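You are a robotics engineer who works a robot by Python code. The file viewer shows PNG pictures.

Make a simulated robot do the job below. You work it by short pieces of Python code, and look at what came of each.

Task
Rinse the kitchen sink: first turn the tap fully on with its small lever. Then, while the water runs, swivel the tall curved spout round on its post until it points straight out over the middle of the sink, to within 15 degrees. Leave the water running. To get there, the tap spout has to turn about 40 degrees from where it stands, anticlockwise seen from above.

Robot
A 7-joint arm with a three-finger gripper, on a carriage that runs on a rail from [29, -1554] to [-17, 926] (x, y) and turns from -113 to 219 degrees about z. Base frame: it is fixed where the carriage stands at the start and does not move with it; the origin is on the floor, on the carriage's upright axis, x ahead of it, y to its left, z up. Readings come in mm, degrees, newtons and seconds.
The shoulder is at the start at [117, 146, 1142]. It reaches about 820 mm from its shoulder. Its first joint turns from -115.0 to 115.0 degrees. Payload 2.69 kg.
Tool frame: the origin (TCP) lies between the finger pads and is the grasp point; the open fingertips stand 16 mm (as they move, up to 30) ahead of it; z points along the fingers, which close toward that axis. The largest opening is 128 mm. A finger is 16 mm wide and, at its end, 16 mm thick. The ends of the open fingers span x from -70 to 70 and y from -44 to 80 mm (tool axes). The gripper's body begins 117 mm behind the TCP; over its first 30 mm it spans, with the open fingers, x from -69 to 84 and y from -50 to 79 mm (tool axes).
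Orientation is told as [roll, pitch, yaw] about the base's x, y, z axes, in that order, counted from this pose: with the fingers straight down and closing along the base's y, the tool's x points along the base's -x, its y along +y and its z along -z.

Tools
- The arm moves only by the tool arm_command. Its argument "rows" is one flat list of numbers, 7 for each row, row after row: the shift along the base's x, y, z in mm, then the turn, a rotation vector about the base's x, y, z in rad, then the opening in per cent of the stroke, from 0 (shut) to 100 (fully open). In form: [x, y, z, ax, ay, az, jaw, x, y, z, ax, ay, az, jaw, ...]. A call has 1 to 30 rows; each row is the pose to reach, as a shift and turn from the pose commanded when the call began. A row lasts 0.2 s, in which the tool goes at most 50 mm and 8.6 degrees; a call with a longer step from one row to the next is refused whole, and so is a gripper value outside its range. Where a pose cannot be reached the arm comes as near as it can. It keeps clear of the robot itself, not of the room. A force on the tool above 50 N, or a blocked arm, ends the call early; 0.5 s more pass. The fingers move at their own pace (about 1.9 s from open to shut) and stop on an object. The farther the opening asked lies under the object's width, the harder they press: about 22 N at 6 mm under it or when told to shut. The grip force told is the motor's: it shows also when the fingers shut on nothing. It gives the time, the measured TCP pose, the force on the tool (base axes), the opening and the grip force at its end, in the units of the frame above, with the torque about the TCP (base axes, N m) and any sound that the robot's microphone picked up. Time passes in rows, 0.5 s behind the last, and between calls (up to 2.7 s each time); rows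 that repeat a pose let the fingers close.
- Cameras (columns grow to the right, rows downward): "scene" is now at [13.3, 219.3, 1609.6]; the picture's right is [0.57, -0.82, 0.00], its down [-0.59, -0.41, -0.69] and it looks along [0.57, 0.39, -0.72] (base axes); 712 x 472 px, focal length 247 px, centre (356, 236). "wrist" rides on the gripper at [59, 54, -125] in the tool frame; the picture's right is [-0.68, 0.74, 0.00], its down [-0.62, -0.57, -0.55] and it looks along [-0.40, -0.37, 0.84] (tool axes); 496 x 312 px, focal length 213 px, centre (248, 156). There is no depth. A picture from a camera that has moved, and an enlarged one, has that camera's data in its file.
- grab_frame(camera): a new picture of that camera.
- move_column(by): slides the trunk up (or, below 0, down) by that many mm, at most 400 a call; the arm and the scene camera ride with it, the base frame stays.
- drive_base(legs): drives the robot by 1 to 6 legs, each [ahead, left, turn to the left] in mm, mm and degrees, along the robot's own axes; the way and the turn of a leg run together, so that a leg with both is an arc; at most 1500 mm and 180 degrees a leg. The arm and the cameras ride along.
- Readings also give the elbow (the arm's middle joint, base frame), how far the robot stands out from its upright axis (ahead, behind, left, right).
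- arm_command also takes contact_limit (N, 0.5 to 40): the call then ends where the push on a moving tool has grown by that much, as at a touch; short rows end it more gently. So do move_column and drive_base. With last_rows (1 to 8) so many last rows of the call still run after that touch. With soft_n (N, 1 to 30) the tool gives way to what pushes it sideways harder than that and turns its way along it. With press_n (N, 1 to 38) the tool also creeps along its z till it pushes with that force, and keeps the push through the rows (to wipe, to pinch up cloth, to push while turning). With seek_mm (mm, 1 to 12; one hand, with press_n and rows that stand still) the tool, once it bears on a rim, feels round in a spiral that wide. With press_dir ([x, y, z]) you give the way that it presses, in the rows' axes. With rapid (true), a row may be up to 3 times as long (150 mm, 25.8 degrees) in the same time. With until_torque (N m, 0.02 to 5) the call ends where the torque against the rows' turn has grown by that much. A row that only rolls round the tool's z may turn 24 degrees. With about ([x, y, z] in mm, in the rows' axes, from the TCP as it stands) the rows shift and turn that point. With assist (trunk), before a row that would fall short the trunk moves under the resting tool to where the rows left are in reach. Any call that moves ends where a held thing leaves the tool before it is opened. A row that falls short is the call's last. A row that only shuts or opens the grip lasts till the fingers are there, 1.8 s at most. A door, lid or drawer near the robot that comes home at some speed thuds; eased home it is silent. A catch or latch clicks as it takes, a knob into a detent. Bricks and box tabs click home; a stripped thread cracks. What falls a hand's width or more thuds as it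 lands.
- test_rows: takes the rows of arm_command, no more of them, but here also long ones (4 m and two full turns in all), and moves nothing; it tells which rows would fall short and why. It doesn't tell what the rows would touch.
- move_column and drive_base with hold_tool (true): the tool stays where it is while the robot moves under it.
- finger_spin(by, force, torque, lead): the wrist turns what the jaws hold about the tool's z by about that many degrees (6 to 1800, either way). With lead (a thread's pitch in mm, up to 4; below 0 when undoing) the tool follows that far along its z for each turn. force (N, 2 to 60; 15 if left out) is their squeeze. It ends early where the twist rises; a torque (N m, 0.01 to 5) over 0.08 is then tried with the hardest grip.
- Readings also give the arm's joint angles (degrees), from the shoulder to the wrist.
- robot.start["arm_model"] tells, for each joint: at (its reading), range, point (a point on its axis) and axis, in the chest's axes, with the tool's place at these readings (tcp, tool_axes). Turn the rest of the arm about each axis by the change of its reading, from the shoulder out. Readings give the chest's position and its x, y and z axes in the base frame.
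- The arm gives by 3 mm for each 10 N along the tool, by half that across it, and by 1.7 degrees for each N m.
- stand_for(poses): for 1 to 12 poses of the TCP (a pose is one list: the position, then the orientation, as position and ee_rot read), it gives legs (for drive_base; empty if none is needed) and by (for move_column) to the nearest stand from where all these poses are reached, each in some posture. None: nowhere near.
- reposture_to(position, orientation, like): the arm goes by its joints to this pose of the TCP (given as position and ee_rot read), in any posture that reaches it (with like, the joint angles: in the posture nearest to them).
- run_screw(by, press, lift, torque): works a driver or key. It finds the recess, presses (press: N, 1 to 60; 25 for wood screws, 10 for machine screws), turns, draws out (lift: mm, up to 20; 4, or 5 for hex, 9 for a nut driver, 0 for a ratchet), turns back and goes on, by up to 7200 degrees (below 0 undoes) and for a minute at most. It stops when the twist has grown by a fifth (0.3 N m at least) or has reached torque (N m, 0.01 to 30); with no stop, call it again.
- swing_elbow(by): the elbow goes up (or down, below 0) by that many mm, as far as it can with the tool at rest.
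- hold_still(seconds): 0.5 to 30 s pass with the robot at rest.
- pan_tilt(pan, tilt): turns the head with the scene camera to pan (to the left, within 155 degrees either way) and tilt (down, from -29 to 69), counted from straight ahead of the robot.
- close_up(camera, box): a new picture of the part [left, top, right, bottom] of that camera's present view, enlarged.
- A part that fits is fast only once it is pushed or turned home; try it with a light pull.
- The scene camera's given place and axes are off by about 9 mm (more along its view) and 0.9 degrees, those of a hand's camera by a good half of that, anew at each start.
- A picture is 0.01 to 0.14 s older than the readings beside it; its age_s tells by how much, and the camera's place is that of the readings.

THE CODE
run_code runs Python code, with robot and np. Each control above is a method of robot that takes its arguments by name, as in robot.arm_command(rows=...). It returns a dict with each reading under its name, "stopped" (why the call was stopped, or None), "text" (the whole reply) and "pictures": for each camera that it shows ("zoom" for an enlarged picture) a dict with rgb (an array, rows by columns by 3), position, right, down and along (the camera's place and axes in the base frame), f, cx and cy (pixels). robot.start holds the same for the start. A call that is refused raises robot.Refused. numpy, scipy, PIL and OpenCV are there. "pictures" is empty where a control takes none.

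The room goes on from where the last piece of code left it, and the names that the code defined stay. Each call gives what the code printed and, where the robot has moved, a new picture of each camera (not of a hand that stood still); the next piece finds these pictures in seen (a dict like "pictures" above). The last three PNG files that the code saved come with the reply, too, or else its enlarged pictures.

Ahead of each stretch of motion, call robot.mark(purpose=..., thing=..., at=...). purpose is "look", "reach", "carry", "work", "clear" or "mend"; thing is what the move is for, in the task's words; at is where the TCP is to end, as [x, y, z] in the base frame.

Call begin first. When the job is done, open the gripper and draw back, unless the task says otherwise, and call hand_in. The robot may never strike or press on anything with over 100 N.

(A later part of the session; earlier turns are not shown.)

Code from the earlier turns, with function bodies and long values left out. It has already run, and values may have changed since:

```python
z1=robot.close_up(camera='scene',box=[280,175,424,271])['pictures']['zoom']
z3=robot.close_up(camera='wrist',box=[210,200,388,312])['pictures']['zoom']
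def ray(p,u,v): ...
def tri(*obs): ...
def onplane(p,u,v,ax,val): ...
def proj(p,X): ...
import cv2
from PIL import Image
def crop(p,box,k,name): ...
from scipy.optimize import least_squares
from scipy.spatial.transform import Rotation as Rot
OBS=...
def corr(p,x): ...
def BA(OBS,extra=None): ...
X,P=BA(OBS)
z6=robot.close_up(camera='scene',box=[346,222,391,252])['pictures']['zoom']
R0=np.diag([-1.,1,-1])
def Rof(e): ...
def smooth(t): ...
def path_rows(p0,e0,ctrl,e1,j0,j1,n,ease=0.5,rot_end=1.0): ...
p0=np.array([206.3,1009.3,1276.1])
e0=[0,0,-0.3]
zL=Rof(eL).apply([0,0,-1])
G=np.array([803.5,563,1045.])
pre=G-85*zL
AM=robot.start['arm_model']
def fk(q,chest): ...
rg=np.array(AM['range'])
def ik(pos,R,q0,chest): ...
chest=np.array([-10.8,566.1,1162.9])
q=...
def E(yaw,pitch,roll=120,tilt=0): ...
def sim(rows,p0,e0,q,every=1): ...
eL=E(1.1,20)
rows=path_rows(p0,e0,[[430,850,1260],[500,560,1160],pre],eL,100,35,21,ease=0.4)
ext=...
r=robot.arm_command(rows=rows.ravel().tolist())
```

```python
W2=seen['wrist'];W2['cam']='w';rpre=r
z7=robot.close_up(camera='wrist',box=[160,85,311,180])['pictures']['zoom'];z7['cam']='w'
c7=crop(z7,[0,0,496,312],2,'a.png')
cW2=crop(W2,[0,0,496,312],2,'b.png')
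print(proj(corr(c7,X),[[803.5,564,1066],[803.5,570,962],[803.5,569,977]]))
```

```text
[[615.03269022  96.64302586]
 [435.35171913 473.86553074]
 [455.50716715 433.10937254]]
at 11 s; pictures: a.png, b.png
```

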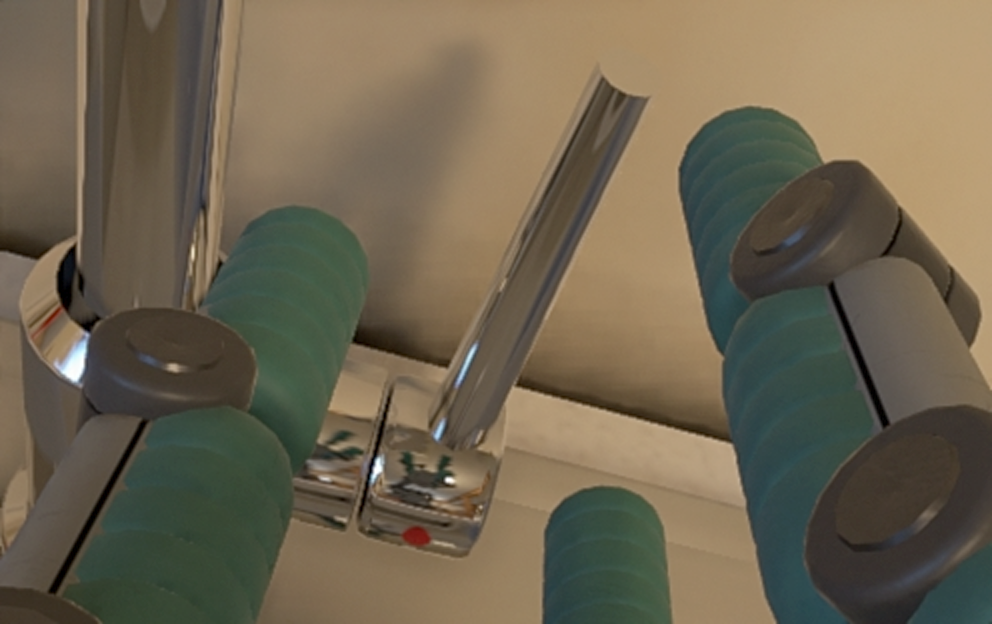

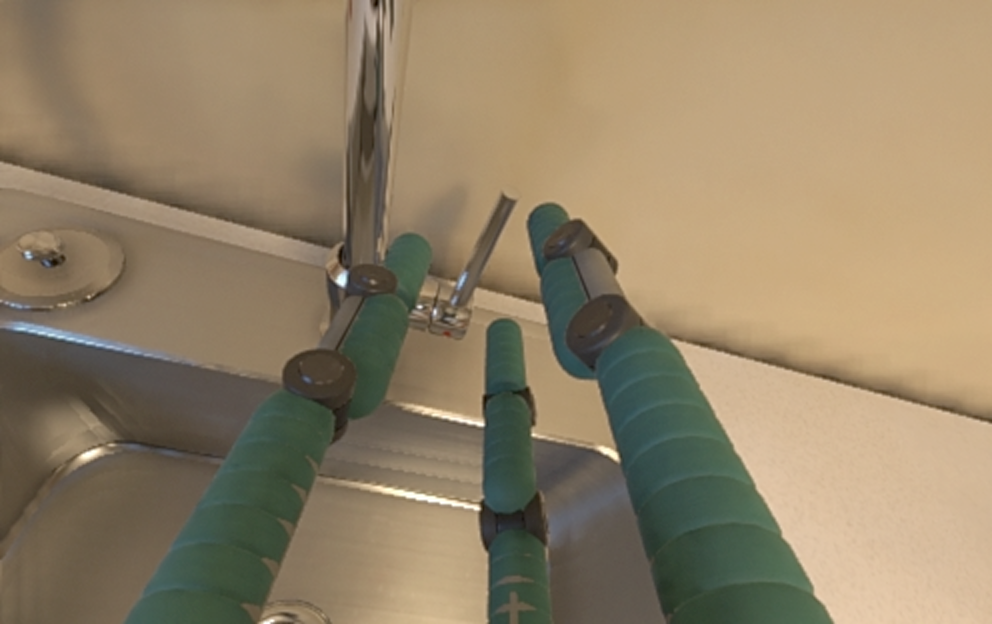

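```python
OBS['knob'].append((cW2,39,243))
OBS['tip']=[(c7,626,76),(z6,381,53)]
OBS['red']=[(c7,417,536),(z6,355,427)]
OBS['lbase']=[(c7,462,425),(z6,354,338)]
OBS['cap']=[(cW2,53,267),(z1,139.5,432),(z3,306,87)]
S2=seen['scene'];S2['cam']='s'
OBS['FL'].append((S2,281,382.5))
X,P=BA(OBS)
c7c=corr(c7,X)
for n,(u,v) in dict(tip=(626,76),tipL=(598,66),tipR=(651,96),base=(462,425),gaptop=(393,378),gapbot=(352,530),endtop=(508,400),endbot=(468,556),tubeL=(78,150),tubeR=(230,150)).items():
    print(n,onplane(c7c,u,v,0,P['lbase'][0]))
```

```text
scene [-1.9 12.8  8.9] [-0.72 -0.57  0.22] wrist [ 2.6 -0.4 -2.5] [-0.21 -0.08 -0.02] [0.  0.8 0. ] 17.487614048336805
FR [353.5 357.7 914.8] [[-0.3, -0.4], [-0.1, 0.1], [-0.2, -1.8]]
BR [846.5 368.2 915. ] [[-0.2, 0.1], [-0.1, -0.0], [-1.0, -0.1]]
BL [837.1 894.1 915.1] [[0.4, 0.2], [0.2, -0.1]]
FL [340.8 883.1 914.9] [[0.2, 0.1], [-0.5, -0.0], [0.3, 0.1]]
A [308.6 248.9 945.6] [[-0.2, -0.0], [-0.3, -0.4], [-0.3, -0.6]]
B [365.5 268.  941.8] [[0.4, 0.1], [-0.1, -0.3], [0.3, -0.1]]
C [397.2 184.6 946.3] [[0.3, 0.1], [0.0, 0.0], [0.2, 0.3]]
D [340.3 163.2 945.9] [[-0.1, 0.2], [0.0, 0.1], [-0.2, 0.3]]
mug [397.1  13.4 995.1] [[0.2, 0.0], [-0.0, 0.4], [-0.1, 0.4], [0.1, 0.1]]
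logo [ 628.8 -158.5  977.6] [[0.4, -0.0], [0.4, 0.0]]
drain [592.  625.9 746.9] [[-0.0, -0.1], [-0.0, -0.1]]
knob [789.1 820.1 941.1] [[-0.1, 0.2], [0.2, 0.4], [0.0, 0.1]]
outlet [ 649.6  748.9 1122.1] [[-0.1, -0.5], [-0.2, -0.2]]
posttop [803.  628.6 993. ] [[0.1, 0.2], [0.1, 0.1]]
tip [ 796.9  564.5 1074.2] [[-0.0, -0.0], [0.0, 0.0]]
red [783.5 571.1 967.2] [[0.0, 0.0], [-0.0, -0.0]]
lbase [800.7 568.6 982.7] [[-0.0, -0.0], [0.0, 0.0]]
cap [786.1 819.4 922.6] [[-0.0, -0.1], [0.1, 0.1], [-0.2, -0.1]]
tip [ 800.7  563.9 1071.4]
tipL [ 800.7  568.2 1071.5]
tipR [ 800.7  559.4 1069.4]
base [800.7 568.6 982.7]
gaptop [800.7 583.7 990.9]
gapbot [800.7 583.  936.9]
endtop [800.7 562.1 993.8]
endbot [800.7 557.3 938.5]
tubeL [ 800.7  642.2 1025.2]
tubeR [ 800.7  618.3 1034.9]
at 11 s; pictures: none, as the robot has not moved
```

```python
pc=np.array(rpre['position']);ec=rpre['ee_rot'];Rc=Rof(ec).as_matrix()@R0
for zt in (16,22):
  for a in (90,210,330):
    f=pc+Rc@[30.3*np.cos(np.radians(a)),30.3*np.sin(np.radians(a)),zt]
    print(zt,a,f.round(1),proj(c7c,f).round(),proj(c7,f).round())
G=np.array([799.5,561.0,1043.])
rows=path_rows(pc,ec,[G],eL,35,35,5,ease=0.7)
rows=np.vstack([rows,rows[-1]]);rows[-1,6]=17
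print(rows.round(2));print(robot.test_rows(rows=rows.ravel().tolist())['text'])
```

```text
16 90 [ 748.9  549.7 1095.8] [772. 234.] [797. 232.]
16 210 [ 730.8  549.4 1046.6] [621. 593.] [640. 596.]
16 330 [ 739.2  595.  1071.2] [316. 327.] [333. 326.]
22 90 [ 754.5  549.8 1093.8] [766. 212.] [790. 210.]
22 210 [ 736.5  549.5 1044.5] [620. 564.] [638. 568.]
22 330 [ 744.8  595.1 1069.1] [324. 303.] [340. 302.]
len 82.0 max step 22.0 0.1
[[  9.95  -0.46  -4.48   0.    -0.     0.    35.  ]
 [ 27.44  -1.28 -12.35   0.    -0.     0.    35.  ]
 [ 47.46  -2.22 -21.35   0.    -0.     0.    35.  ]
 [ 64.95  -3.04 -29.22   0.    -0.     0.    35.  ]
 [ 74.9   -3.5  -33.7    0.    -0.     0.    35.  ]
 [ 74.9   -3.5  -33.7    0.    -0.     0.    17.  ]]
every row is in reach
at 11 s; pictures: scene, wrist
```

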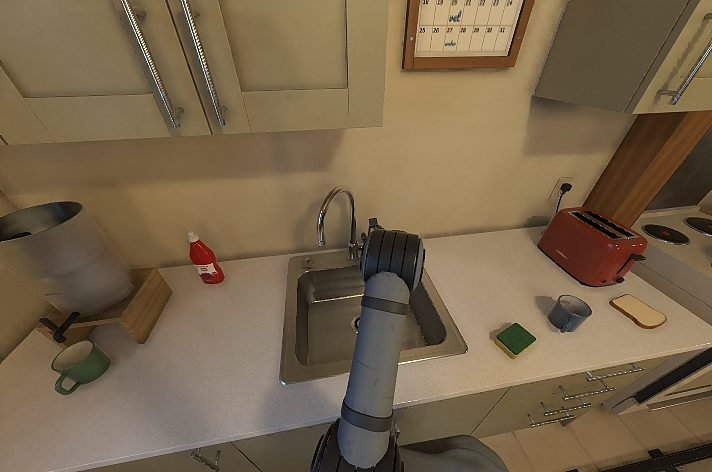

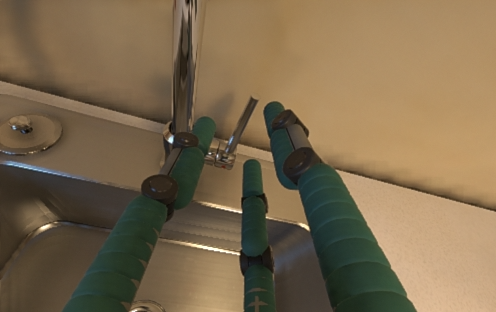

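```python
G=np.array([799.5,559.8,1043.])
rows=path_rows(pc,ec,[G],eL,35,35,6,ease=0.7)
rows=np.vstack([rows,rows[-1]]);rows[-1,6]=18
robot.mark(purpose='reach',thing="tap's small lever",at=G.tolist())
r=robot.arm_command(rows=rows.ravel().tolist())
print(r['text'])
z8=robot.close_up(camera='wrist',box=[130,80,368,230])['pictures']['zoom'];z8['cam']='w'
c8=crop(z8,[0,0,496,312],2,'a.png')
```

```text
len 82.0 max step 18.0 0.1
time: 12.9
position: [799.4, 557.6, 1043.5]
ee_rot: [67.3, 28.1, -99.8]
force: [-0.9, -2.8, 0.8]
wrist_torque: [0.04, -0.01, 0.01]
finger_gap: 22.9
gripper_force: 0.7
joint angles: [-59.9, 79.8, 55.6, 84.2, 132.2, 40.0, -45.6]
elbow: [368.5, 613.5, 1291.0]
joints allow a turn about the tool's z of: [240.0, -230.0]
trunk travel left (down, up): [-779.0, 211.0]
robot x, y, heading: [-12.1, 566.2, -0.1]
stands out: [847.0, 219.0, 573.0, 2333.0]
chest position: [-10.8, 565.6, 1162.5]
chest axes: [[1.0, -0.0061, 0.0001], [0.0061, 1.0, 0.0004], [-0.0001, -0.0004, 1.0]]
head pan, tilt: [-8.0, 36.1]
at 13 s; pictures: scene, wrist, a.png
```

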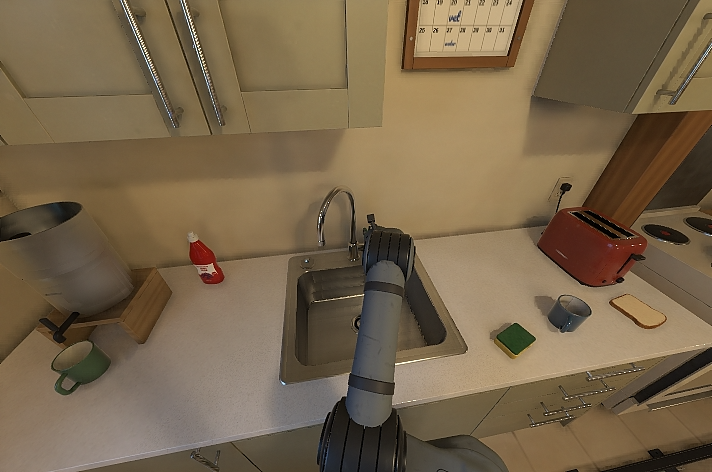

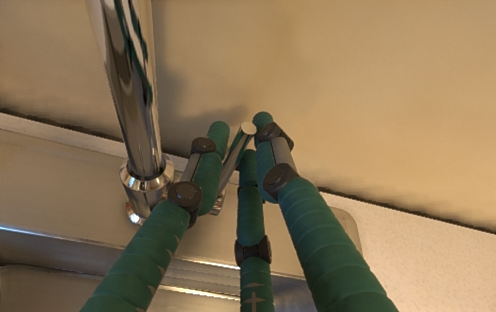

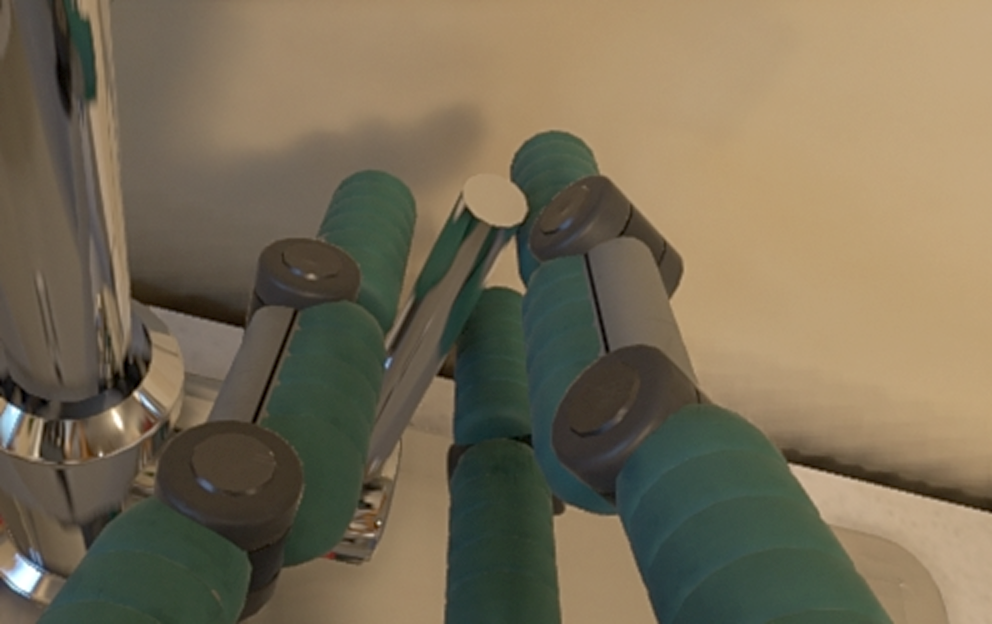

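```python
rg0=r
pc=np.array(r['position']);piv=np.array([801,573,966.])
ax=np.array([np.cos(np.radians(1.1)),np.sin(np.radians(1.1)),0])
rows=np.array([[0,0,0,*(ax*np.radians(a)),18] for a in np.arange(1,26)*1.8])
end=piv+Rot.from_rotvec(ax*np.radians(45)).apply(pc-piv)
robot.mark(purpose='work',thing="tap's small lever",at=end.tolist())
r=robot.arm_command(rows=rows.ravel().tolist(),about=(piv-pc).tolist(),contact_limit=12)
print(r['text'])
print('turned',np.degrees((Rof(r['ee_rot'])*Rof(rg0['ee_rot']).inv()).as_rotvec()))
z9=robot.close_up(camera='wrist',box=[130,80,368,230])['pictures']['zoom'];z9['cam']='w'
c9=crop(z9,[0,0,496,312],2,'a.png')
```

```text
time: 15.0
position: [800.6, 555.8, 1040.1]
ee_rot: [65.3, 38.9, -99.7]
force: [-0.8, 3.7, 0.5]
wrist_torque: [0.01, 0.0, 0.02]
finger_gap: 23.5
gripper_force: 2.1
joint angles: [-53.4, 75.9, 55.9, 86.5, 122.1, 47.0, -33.1]
elbow: [380.2, 594.7, 1293.1]
joints allow a turn about the tool's z of: [230.0, -230.0]
trunk travel left (down, up): [-779.0, 211.0]
robot x, y, heading: [-12.1, 566.2, -0.2]
stands out: [848.0, 218.0, 573.0, 2333.0]
chest position: [-11.2, 566.6, 1162.5]
chest axes: [[1.0, -0.0062, 0.0004], [0.0062, 1.0, -0.0006], [-0.0004, 0.0006, 1.0]]
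head pan, tilt: [-8.0, 36.1]
stopped in row 8: the force on the tool changed by as much as was asked; the commanded pose now lies on the row's line, as far along as the tool got
turned [10.92581024 -0.18267109  1.20520646]
at 15 s; pictures: scene, wrist, a.png
```

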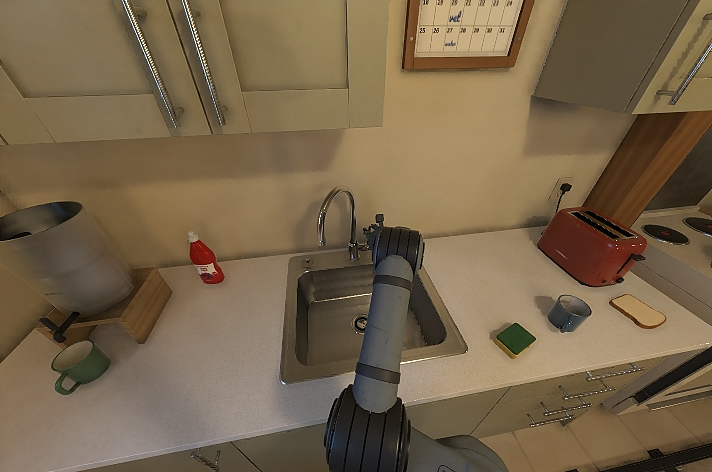

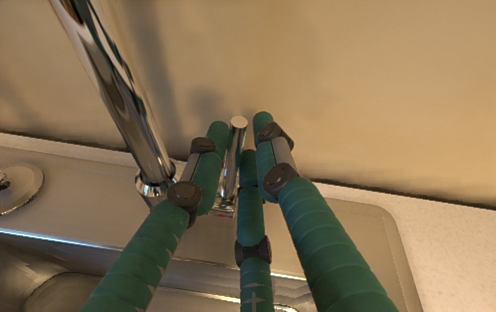

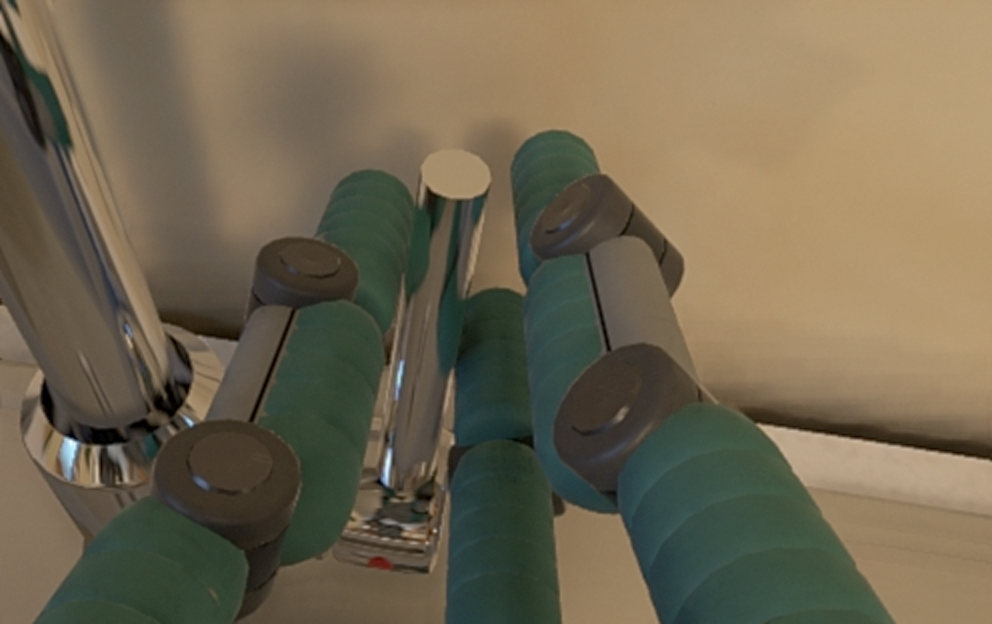

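```python
c8c=corr(c8,X);c9c=corr(c9,X)
print('tip before',tri((c7c,626,76),(c8c,495,201),(corr(z6,X),381,53)))
T=tri((c7c,626,76),(c8c,495,201))[0];print(T)
print('tip now predicted',proj(c9c,T),'seen 455,174', onplane(c9c,455,174,2,T[2]))
print('red',proj(c9c,P['red']),'seen 379,563', proj(c8c,P['red']))
zz=robot.close_up(camera='wrist',box=[180,170,276,230])['pictures']['zoom'];crop(zz,[0,0,496,312],2,'a.png')
zz=robot.close_up(camera='scene',box=[280,175,460,295])['pictures']['zoom'];crop(zz,[0,0,712,472],1,'b.png');
```

```text
tip before (array([ 795.6,  564.3, 1075. ]), [0.4, 0.8, 0.5])
[ 794.3  564.2 1076.1]
tip now predicted [431.45092541 173.64435432] seen 455,174 [ 795.   561.1 1076.1]
red [372.26399911 555.98609127] seen 379,563 [322.20093294 542.90258863]
at 15 s; pictures: a.png, b.png
```

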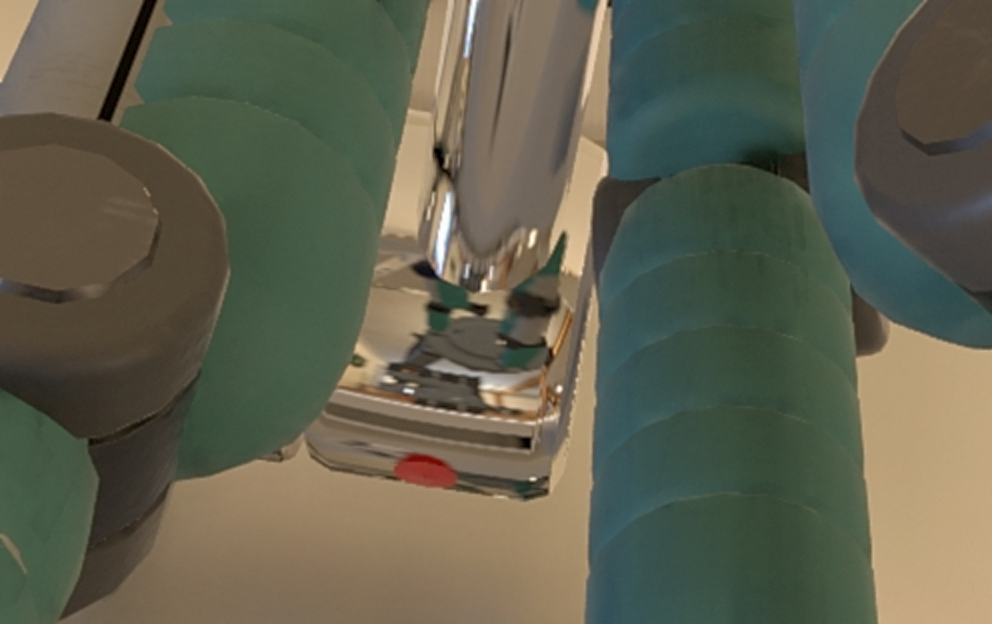

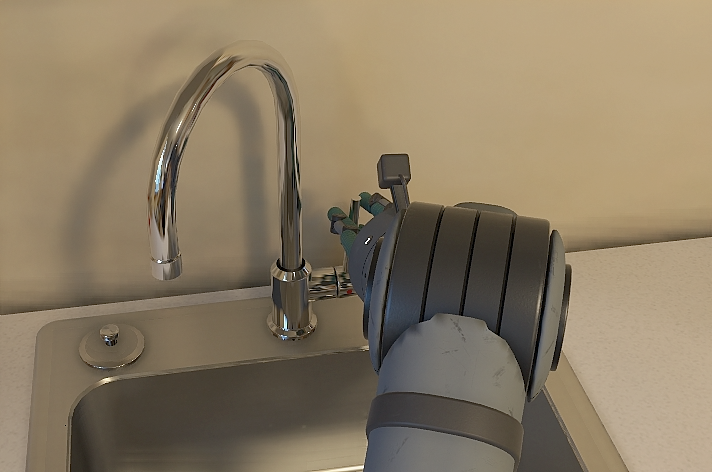

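```python
zz=robot.close_up(camera='scene',box=[346,222,391,252])['pictures']['zoom']
print({k:v for k,v in zz.items() if k!='rgb'})
a=np.hstack([z6['rgb'],zz['rgb']]);a=np.clip(255*(a/255.)**0.7,0,255).astype(np.uint8);Image.fromarray(a).save('a.png')
b=(z6['rgb']//2+zz['rgb']//2);b=np.clip(255*(b/255.)**0.7,0,255).astype(np.uint8);Image.fromarray(cv2.resize(b,None,fx=1.6,fy=1.6)).save('b.png')
for rr in (rpre,rg0,r):
    p,R,_=fk(np.array(rr['joint angles']),np.zeros(3));C=np.array(rr['chest axes']).T
    print((C@p+rr['chest position']).round(1),rr['position'],np.degrees(Rot.from_matrix(Rof(rr['ee_rot']).as_matrix()@R0@(C@R).T).as_rotvec()).round(2))
```

```text
{'position': array([  26.4,  721.8, 1625.8]), 'right': array([-1.456e-01, -9.893e-01,  5.000e-04]), 'down': array([-0.5824,  0.0853, -0.8084]), 'along': array([ 0.7998, -0.1181, -0.5886]), 'f': 3880.9, 'cx': 159.3, 'cy': 220.3, 'age_s': 0.12}
[ 724.9  564.8 1077.3] [724.6, 564.5, 1076.7] [ 0.02  0.03 -0.09]
[ 799.3  556.2 1045.4] [799.4, 557.6, 1043.5] [0.01 0.03 0.1 ]
[ 800.2  555.7 1040.1] [800.6, 555.8, 1040.1] [-0.02 -0.09 -0.08]
at 15 s; pictures: a.png, b.png
```

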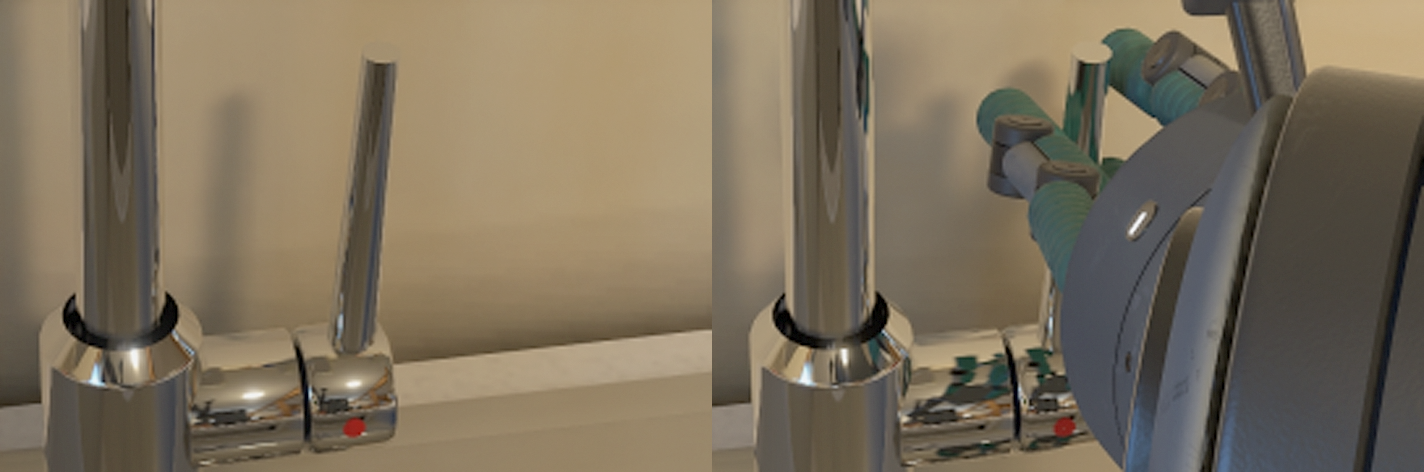

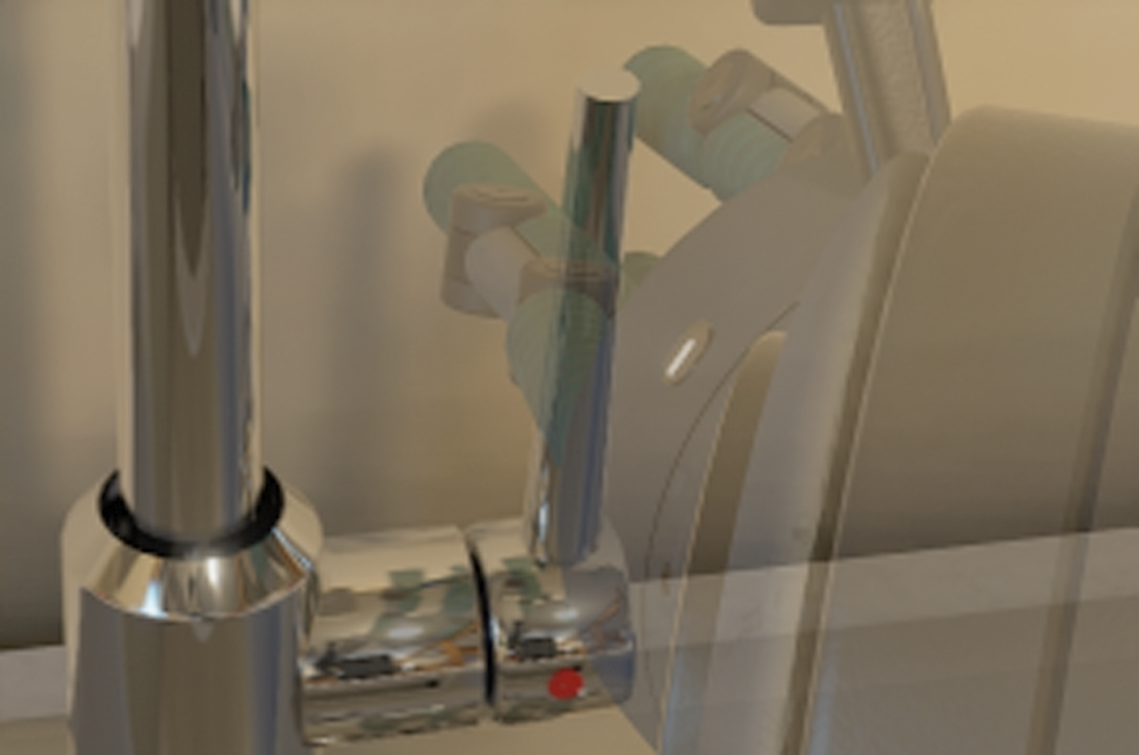

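```python
robot.mark(purpose='reach',thing="tap's small lever",at=[801,559,1042])
rv=-ax*np.radians(8)
r=robot.arm_command(rows=[0.3,1.5,1,*(rv/2),18, 0.6,3,2,*rv,18, 0.6,3,2,*rv,9])
print(r['text']);rg1=r
ay=np.array([-ax[1],ax[0],0]);hub=np.array([802.,571,966])
pc=np.array(r['position'])
def arc_rows(pc,angles,follow,jaw):
    out=[]
    for a in angles:
        v=-ay*np.radians(a)
        out.append([*(hub+Rot.from_rotvec(v).apply(pc-hub)-pc),*(v*follow),jaw])
    return np.array(out)
rows=arc_rows(pc,np.arange(1,13)*2.5,0.4,9)
print(robot.test_rows(rows=rows.ravel().tolist())['text'])
if r['stopped'] is None and r['gripper_force']>5:
    robot.mark(purpose='work',thing="tap's small lever",at=(pc+rows[-1,:3]).tolist())
    r=robot.arm_command(rows=rows.ravel().tolist(),contact_limit=14)
    print(r['text'])
zz=robot.close_up(camera='wrist',box=[130,80,368,230])['pictures']['zoom'];zz['cam']='w';c10=crop(zz,[0,0,496,312],2,'a.png')
zz=robot.close_up(camera='scene',box=[280,175,460,295])['pictures']['zoom'];zz['cam']='s';s10=crop(zz,[0,0,712,472],1,'b.png')
```

```text
time: 16.5
position: [800.2, 558.3, 1041.5]
ee_rot: [67.0, 31.2, -98.8]
force: [0.7, 3.5, 0.6]
wrist_torque: [0.1, -0.01, 0.01]
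finger_gap: 18.8
gripper_force: 21.9
joint angles: [-57.2, 78.3, 55.9, 85.0, 127.5, 43.1, -41.5]
elbow: [374.1, 602.6, 1292.2]
joints allow a turn about the tool's z of: [240.0, -230.0]
trunk travel left (down, up): [-779.0, 211.0]
robot x, y, heading: [-12.1, 566.3, -0.1]
stands out: [847.0, 219.0, 573.0, 2333.0]
chest position: [-10.7, 566.6, 1162.5]
chest axes: [[1.0, -0.0058, 0.0], [0.0058, 1.0, -0.0005], [0.0, 0.0005, 1.0]]
head pan, tilt: [-8.0, 36.1]
every row is in reach
time: 19.4
position: [766.3, 556.4, 1033.0]
ee_rot: [81.8, 32.4, -91.1]
force: [5.0, 4.0, 3.8]
wrist_torque: [0.06, -0.25, -0.06]
finger_gap: 19.2
gripper_force: 20.8
joint angles: [-68.9, 92.8, 64.7, 86.1, 128.6, 67.7, -60.4]
elbow: [355.5, 598.9, 1255.1]
joints allow a turn about the tool's z of: [250.0, -140.0]
trunk travel left (down, up): [-779.0, 211.0]
robot x, y, heading: [-12.1, 566.3, -0.1]
stands out: [809.0, 219.0, 573.0, 2333.0]
chest position: [-10.9, 567.6, 1161.7]
chest axes: [[1.0, -0.0059, -0.0001], [0.0059, 1.0, -0.0006], [0.0001, 0.0006, 1.0]]
head pan, tilt: [-8.0, 36.1]
at 20 s; pictures: scene, wrist, a.png, b.png
```

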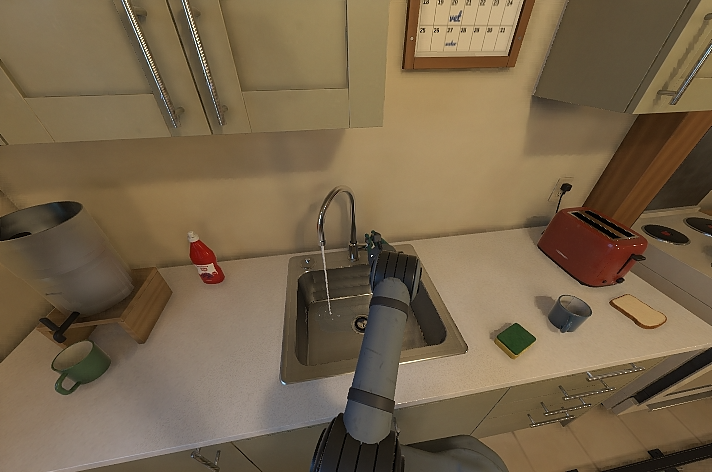

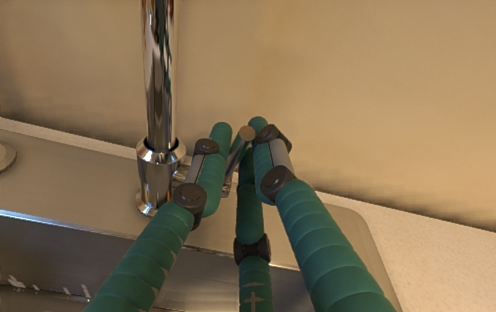

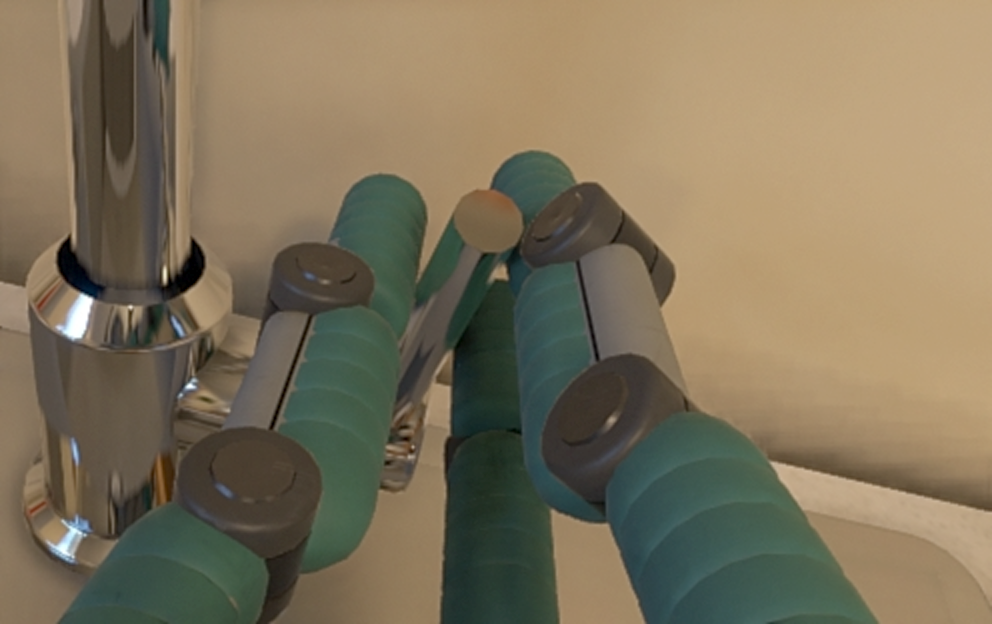

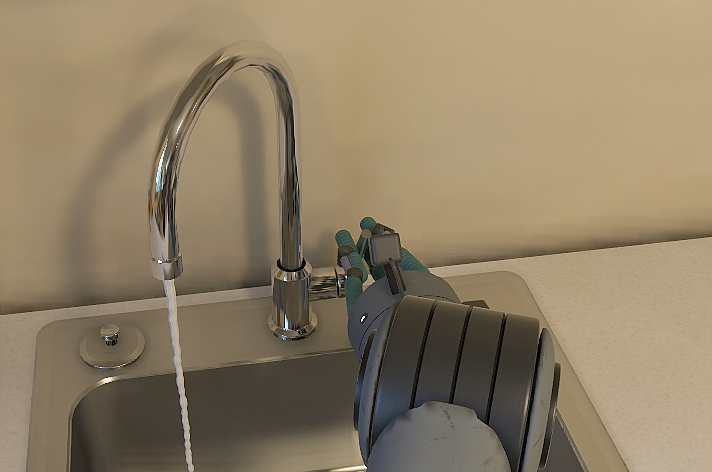

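```python
def lever_angle(p,u,v):
    t=onplane(corr(p,X),u,v,1,563.5);d=t-hub
    return t,np.hypot(d[0],d[2]).round(1),np.degrees(np.arctan2(-d[0],d[2])).round(1)
t=tri((corr(c10,X),488,220),(corr(s10,X),367,234));d=t[0]-hub;print(t,np.degrees(np.arctan2(-d[0],d[2])),np.hypot(d[0],d[2]))
rg2=r;pc=np.array(r['position'])
rows=arc_rows(pc,np.arange(1,15)*2.0,0.22,9);rows[:,1]+=np.linspace(0.2,1.5,len(rows))
tt=robot.test_rows(rows=rows.ravel().tolist())['text'];print(tt)
sim(rows,pc,r['ee_rot'],np.array(r['joint angles']),5)
if 'every row' in tt:
    robot.mark(purpose='work',thing="tap's small lever",at=(pc+rows[-1,:3]).tolist())
    r=robot.arm_command(rows=rows.ravel().tolist(),contact_limit=10)
    print(r['text'])
zz=robot.close_up(camera='wrist',box=[130,80,368,230])['pictures']['zoom'];zz['cam']='w';c11=crop(zz,[0,0,496,312],2,'a.png')
zz=robot.close_up(camera='scene',box=[280,175,460,295])['pictures']['zoom'];zz['cam']='s';s11=crop(zz,[0,0,712,472],1,'b.png')
```

```text
(array([ 767.5,  559.6, 1050.4]), [0.5, 0.5]) 22.23316177061169 91.17899977516761
every row is in reach
[ 764.  557. 1032.] [-69.  93.  65.  86. 128.  69. -61.] 0.0 elbow [ 356.  599. 1251.] wrist [ 486.  540. 1063.] cam [ 648.  570. 1123.]
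[ 753.  557. 1024.] [-71.  96.  68.  86. 127.  74. -65.] 0.0 elbow [ 352.  597. 1238.] wrist [ 474.  541. 1045.] cam [ 633.  571. 1110.]
[ 744.  557. 1015.] [-73.  99.  71.  85. 126.  79. -68.] 0.0 elbow [ 350.  595. 1223.] wrist [ 464.  541. 1025.] cam [ 621.  571. 1096.]
[ 739.  557. 1008.] [-74. 100.  73.  84. 125.  82. -70.] 0.0 elbow [ 349.  594. 1213.] wrist [ 460.  541. 1012.] cam [ 614.  571. 1087.]
time: 22.4
position: [749.4, 557.3, 1021.8]
ee_rot: [85.9, 32.3, -89.4]
force: [1.8, 0.8, 0.3]
wrist_torque: [0.0, -0.09, -0.07]
finger_gap: 19.2
gripper_force: 21.5
joint angles: [-72.3, 96.8, 68.4, 86.3, 127.8, 75.9, -66.3]
elbow: [352.3, 599.0, 1235.6]
joints allow a turn about the tool's z of: [260.0, -130.0]
trunk travel left (down, up): [-779.0, 211.0]
robot x, y, heading: [-12.1, 566.3, -0.1]
stands out: [792.0, 218.0, 573.0, 2333.0]
chest position: [-10.9, 567.2, 1161.6]
chest axes: [[1.0, -0.006, -0.0001], [0.006, 1.0, -0.0002], [0.0001, 0.0002, 1.0]]
head pan, tilt: [-8.0, 36.1]
stopped in row 10: the force on the tool changed by as much as was asked; the commanded pose now lies on the row's line, as far along as the tool got
at 23 s; pictures: scene, wrist, a.png, b.png
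```

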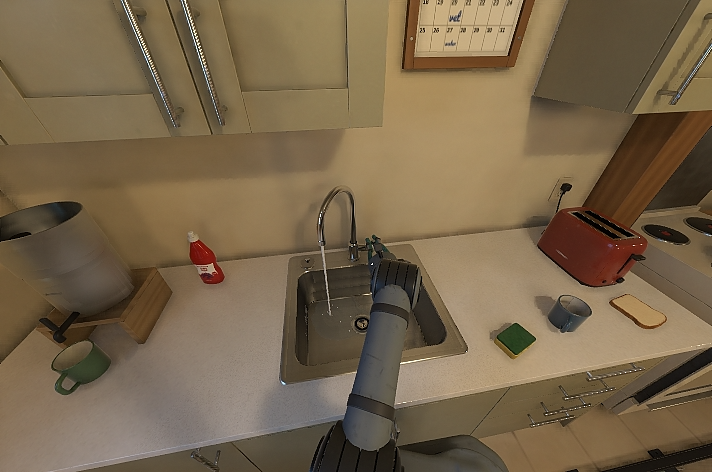

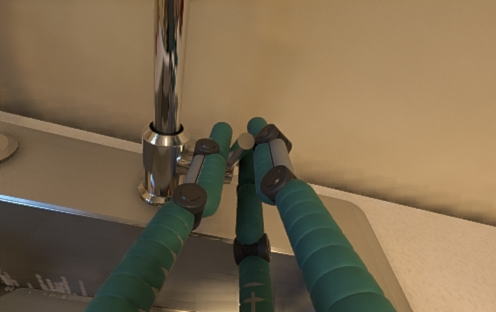

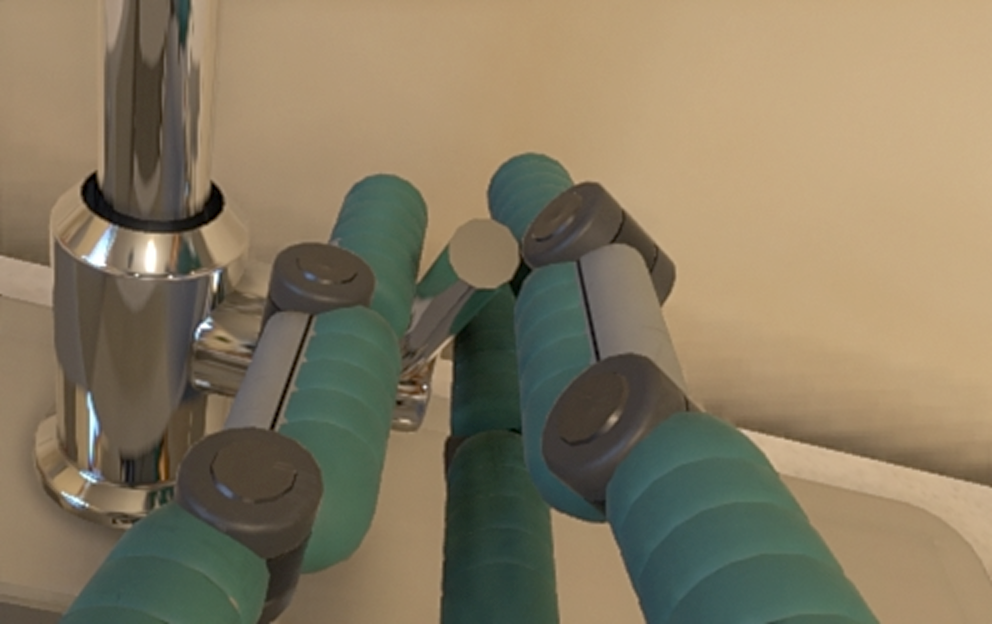

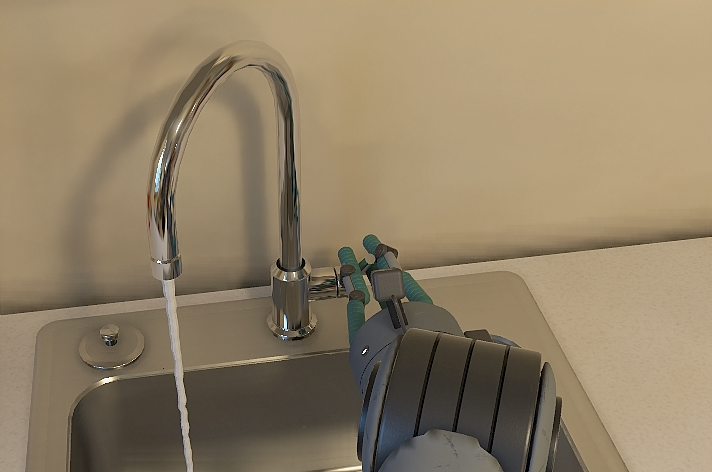

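```python
def lever_fit(p,u,v,L=109):
    o,d=ray(corr(p,X),u,v);oo=(o-hub)[[0,2]];dd=d[[0,2]]
    s=min(np.roots([dd@dd,2*oo@dd,oo@oo-L*L]).real);t=o+s*d
    return t.round(1),np.degrees(np.arctan2(hub[0]-t[0],t[2]-hub[2])).round(1)
print(lever_fit(c8,495,201),lever_fit(c10,488,220),lever_fit(c11,484,253))
rg3=r;pc=np.array(r['position'])
rows=arc_rows(pc,np.arange(1,11)*1.2,0.25,9)
robot.mark(purpose='work',thing="tap's small lever",at=(pc+rows[-1,:3]).tolist())
r=robot.arm_command(rows=rows.ravel().tolist(),contact_limit=15)
print(r['text'])
zz=robot.close_up(camera='wrist',box=[130,80,368,230])['pictures']['zoom'];zz['cam']='w';c12=crop(zz,[0,0,496,312],2,'a.png')
zz=robot.close_up(camera='scene',box=[280,175,460,295])['pictures']['zoom'];zz['cam']='s';s12=crop(zz,[0,0,712,472],1,'b.png')
```

```text
(array([ 795.7,  563.4, 1074.8]), np.float64(3.3)) (array([ 749.6,  561.1, 1061.6]), np.float64(28.7)) (array([ 729.6,  560.7, 1047.5]), np.float64(41.6))
time: 25.1
position: [749.0, 557.2, 1021.4]
ee_rot: [88.3, 32.5, -87.9]
force: [3.3, 0.3, 0.7]
wrist_torque: [0.0, -0.01, 0.0]
finger_gap: 19.2
gripper_force: 21.8
joint angles: [-72.7, 97.3, 70.2, 85.1, 127.1, 79.1, -67.8]
elbow: [351.1, 597.0, 1224.6]
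joints allow a turn about the tool's z of: [270.0, -120.0]
trunk travel left (down, up): [-779.0, 211.0]
robot x, y, heading: [-12.1, 566.2, -0.1]
stands out: [791.0, 218.0, 573.0, 2333.0]
chest position: [-10.6, 566.6, 1161.2]
chest axes: [[1.0, -0.006, -0.0003], [0.006, 1.0, -0.0001], [0.0003, 0.0001, 1.0]]
head pan, tilt: [-8.0, 36.1]
stopped in row 8: the force on the tool changed by as much as was asked; the commanded pose now lies on the row's line, as far along as the tool got
at 25 s; pictures: scene, wrist, a.png, b.png
```

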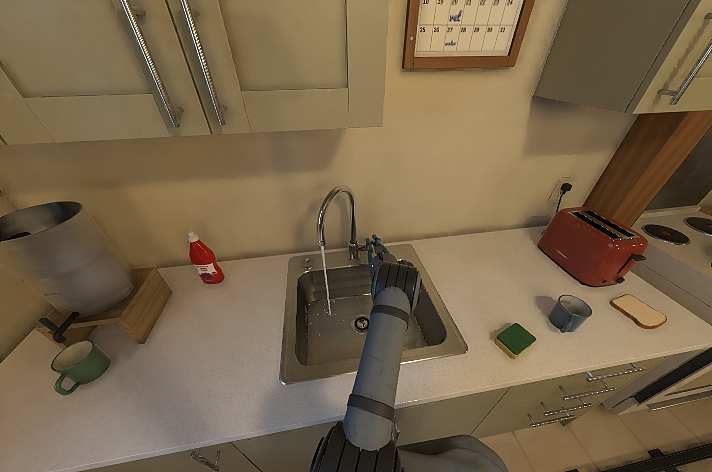

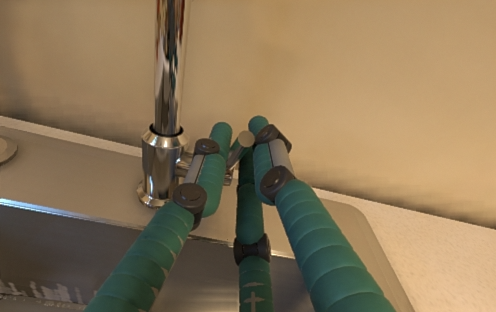

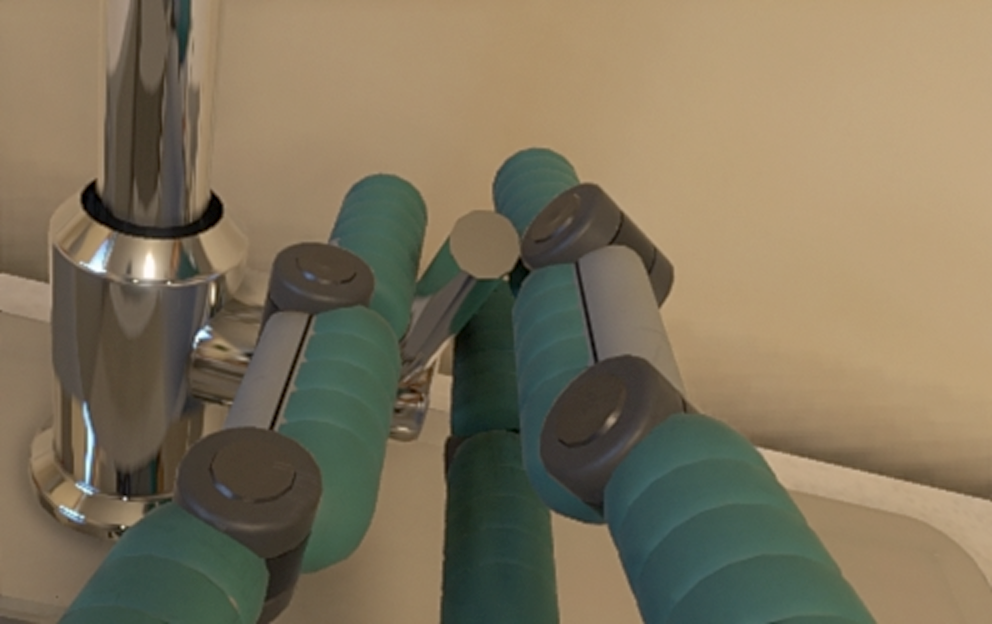

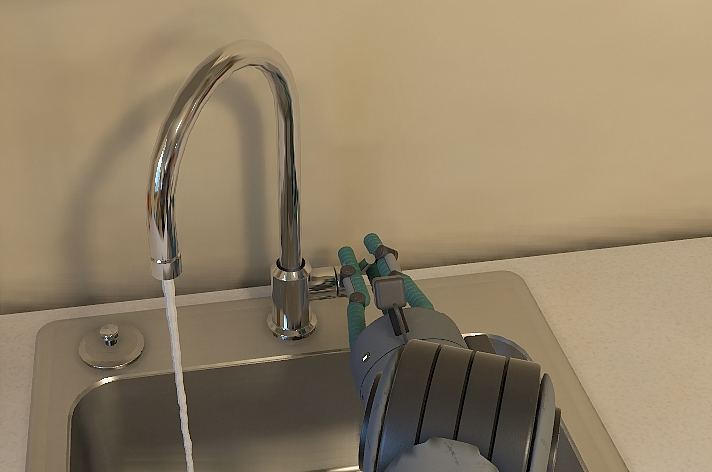

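```python
print(lever_fit(c12,485,244))
rg4=r;pc=np.array(r['position']);ec=r['ee_rot']
post=np.array([802.,628.8,0]);a0=np.degrees(np.arctan2(*(P['outlet']-post)[[1,0]]));RS=np.hypot(*(P['outlet']-post)[:2])
mid=np.mean([P[k] for k in('FR','BR','BL','FL')],0);a1=np.degrees(np.arctan2(*(mid-post)[[1,0]]))%360
print(a0,a1,RS,mid)
def spout_pts(a):
    u=np.array([np.cos(np.radians(a)),np.sin(np.radians(a)),0]);Z=np.array([0,0,1.])
    return np.array([post+z*Z for z in range(915,1168,5)]+[post+RS/2*(1-np.cos(t))*u+(1168+RS/2*np.sin(t))*Z for t in np.linspace(0,np.pi,60)]+[post+RS*u+z*Z for z in range(750,1168,5)])
lev=np.linspace(hub,[729,561,1047.5],25)
def hand_pts(pos,R,jaw):
    rr=jaw*0.64+8;o=[]
    for a in np.radians([90,210,330]):
        for z,q in [(22,rr),(10,rr),(0,rr),(-15,rr),(-30,rr+4),(-50,rr+8),(-80,(rr+50)/2),(-115,42)]:
            o.append(pos+R@[q*np.cos(a),q*np.sin(a),z])
    return np.array(o)
from scipy.spatial.distance import cdist
eS=E(-20,15);RSp=Rof(eS).as_matrix()@R0;zS=RSp[:,2];left=np.array([np.sin(np.radians(20)),np.cos(np.radians(20)),0])
u0=np.array([np.cos(np.radians(a0)),np.sin(np.radians(a0)),0])
tube=post+RS/2*(1+np.cos(np.radians(15)))*u0+[0,0,1168+RS/2*np.sin(np.radians(15))]
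GS=tube-6.5*left;print(tube,GS)
rows=path_rows(pc,ec,[[600,548,1015],[560,560,1060],[520,790,1230],GS-120*zS,GS],eS,40,60,18,ease=0.6,rot_end=0.8)
rvf=rows[-1,3:6].copy()
rows[:,3:6]=smooth(np.clip((np.arange(1,19)-3)/11,0,1))[:,None]*rvf
rows=np.vstack([[0,0,0,0,0,0,40],rows])
for rw in rows:
    R=(Rot.from_rotvec(rw[3:6])*Rof(ec)).as_matrix()@R0;h=hand_pts(pc+rw[:3],R,rw[6])
    print((pc+rw[:3]).round(),round(rw[6]),'lever',(cdist(h,lev).min()-14).round(),'spout',(cdist(h,spout_pts(a0)).min()-19).round())
print(robot.test_rows(rows=rows.ravel().tolist())['text'])
qS=sim(rows,pc,ec,np.array(r['joint angles']),3)
ext=[]
for a in (10,20,30,39):
    Rz=Rot.from_euler('z',a,degrees=True);ext.append(np.r_[post+Rz.apply(GS-post)-pc,(Rz*Rof(eS)*Rof(ec).inv()).as_rotvec(),60])
ext.append(ext[-1]-np.r_[100*Rz.apply(zS),0,0,0,0])
print(robot.test_rows(rows=np.vstack([rows,ext]).ravel().tolist())['text']);sim(np.array(ext),pc,ec,qS);
```

```text
(array([ 729.1,  561.7, 1047. ]), np.float64(42.0))
141.75851794272154 180.82616891478506 194.0916090443843 [594.46568177 625.80727893 914.95641995]
[ 652.15586658  746.89147294 1193.11730246] [ 649.93273564  740.78347091 1193.11730246]
len 481.0 max step 34.6 2.4
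[ 749.  557. 1021.] 40 lever 10.0 spout 30.0
[ 736.  556. 1021.] 42 lever 11.0 spout 40.0
[ 718.  556. 1021.] 43 lever 10.0 spout 55.0
[ 696.  556. 1022.] 45 lever 12.0 spout 74.0
[ 670.  558. 1027.] 47 lever 29.0 spout 97.0
[ 644.  564. 1035.] 48 lever 52.0 spout 120.0
[ 619.  577. 1049.] 50 lever 79.0 spout 114.0
[ 598.  595. 1067.] 52 lever 102.0 spout 99.0
[ 582.  616. 1087.] 53 lever 123.0 spout 83.0
[ 570.  640. 1109.] 55 lever 145.0 spout 67.0
[ 561.  666. 1131.] 57 lever 169.0 spout 54.0
[ 555.  691. 1153.] 58 lever 193.0 spout 46.0
[ 553.  716. 1173.] 60 lever 216.0 spout 43.0
[ 557.  740. 1193.] 60 lever 236.0 spout 45.0
[ 575.  757. 1206.] 60 lever 241.0 spout 43.0
[ 601.  757. 1205.] 60 lever 226.0 spout 27.0
[ 621.  751. 1201.] 60 lever 210.0 spout 11.0
[ 638.  745. 1197.] 60 lever 196.0 spout 4.0
[ 650.  741. 1193.] 60 lever 186.0 spout 4.0
would fall short: row 11, 12, 13, 14, 15, 16, 17, 18, 19 (row 11: joint 4, 5 at its end (1 is at the shoulder); short by 13.0 mm and 1.0 degrees; another posture of the arm reaches the last pose; with assist the robot looks for a place from which the rows are in reach)
[ 749.  557. 1021.] [-72.  97.  71.  85. 127.  79. -68.] 0.0 elbow [ 353.  597. 1226.] wrist [ 469.  542. 1028.] cam [ 625.  571. 1102.]
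[ 696.  556. 1022.] [-81. 109.  68.  94. 122.  87. -73.] 0.0 elbow [ 321.  591. 1239.] wrist [ 416.  541. 1029.] cam [ 572.  570. 1103.]
[ 619.  577. 1049.] [-94. 119.  57. 114. 128.  92. -81.] 0.0 elbow [ 273.  613. 1292.] wrist [ 340.  582. 1068.] cam [ 500.  600. 1135.]
[ 570.  640. 1109.] [-100.  107.   36.  133.  160.   82.  -82.] 0.0 elbow [ 217.  697. 1375.] wrist [ 297.  688. 1154.] cam [ 464.  681. 1205.]
[ 553.  716. 1173.] [-86.  87.  20. 147. 164.  80. -82.] 69.7 elbow [ 189.  720. 1422.] wrist [ 277.  719. 1203.] cam [ 462.  771. 1277.]
[ 601.  757. 1205.] [-79.  79.  17. 141. 164.  70. -77.] 109.2 elbow [ 194.  720. 1428.] wrist [ 315.  720. 1226.] cam [ 514.  814. 1311.]
[ 650.  741. 1193.] [-76.  78.  22. 131. 164.  63. -74.] 104.7 elbow [ 227.  714. 1416.] wrist [ 363.  709. 1223.] cam [ 563.  798. 1299.]
would fall short: row 11, 12, 13, 14, 15, 16, 17, 18, 19, 20, 21 (row 11: joint 4, 5 at its end (1 is at the shoulder); short by 13.0 mm and 1.0 degrees; another posture of the arm reaches the last pose; with assist the robot looks for a place from which the rows are in reach)
[ 633.  713. 1193.] [-80.  84.  18. 128. 164.  49. -69.] 47.2 elbow [ 197.  712. 1426.] wrist [ 357.  701. 1253.] cam [ 538.  754. 1299.]
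[ 621.  682. 1193.] [-78.  86.  14. 130. 156.  46. -64.] 0.0 elbow [ 186.  705. 1433.] wrist [ 350.  682. 1266.] cam [ 520.  706. 1299.]
[ 614.  650. 1193.] [-68.  92.  13. 132. 118.  56. -48.] 0.1 elbow [ 199.  671. 1435.] wrist [ 348.  603. 1266.] cam [ 511.  656. 1299.]
[ 613.  620. 1193.] [-58.  95.  16. 127.  91.  68. -42.] 0.0 elbow [ 222.  633. 1430.] wrist [ 358.  532. 1266.] cam [ 510.  610. 1299.]
[ 522.  589. 1219.] [-59. 115.   6. 133.  68.  81. -41.] 0.0 elbow [ 165.  648. 1445.] wrist [ 266.  501. 1291.] cam [ 419.  579. 1325.]
at 25 s; pictures: scene, wrist
```

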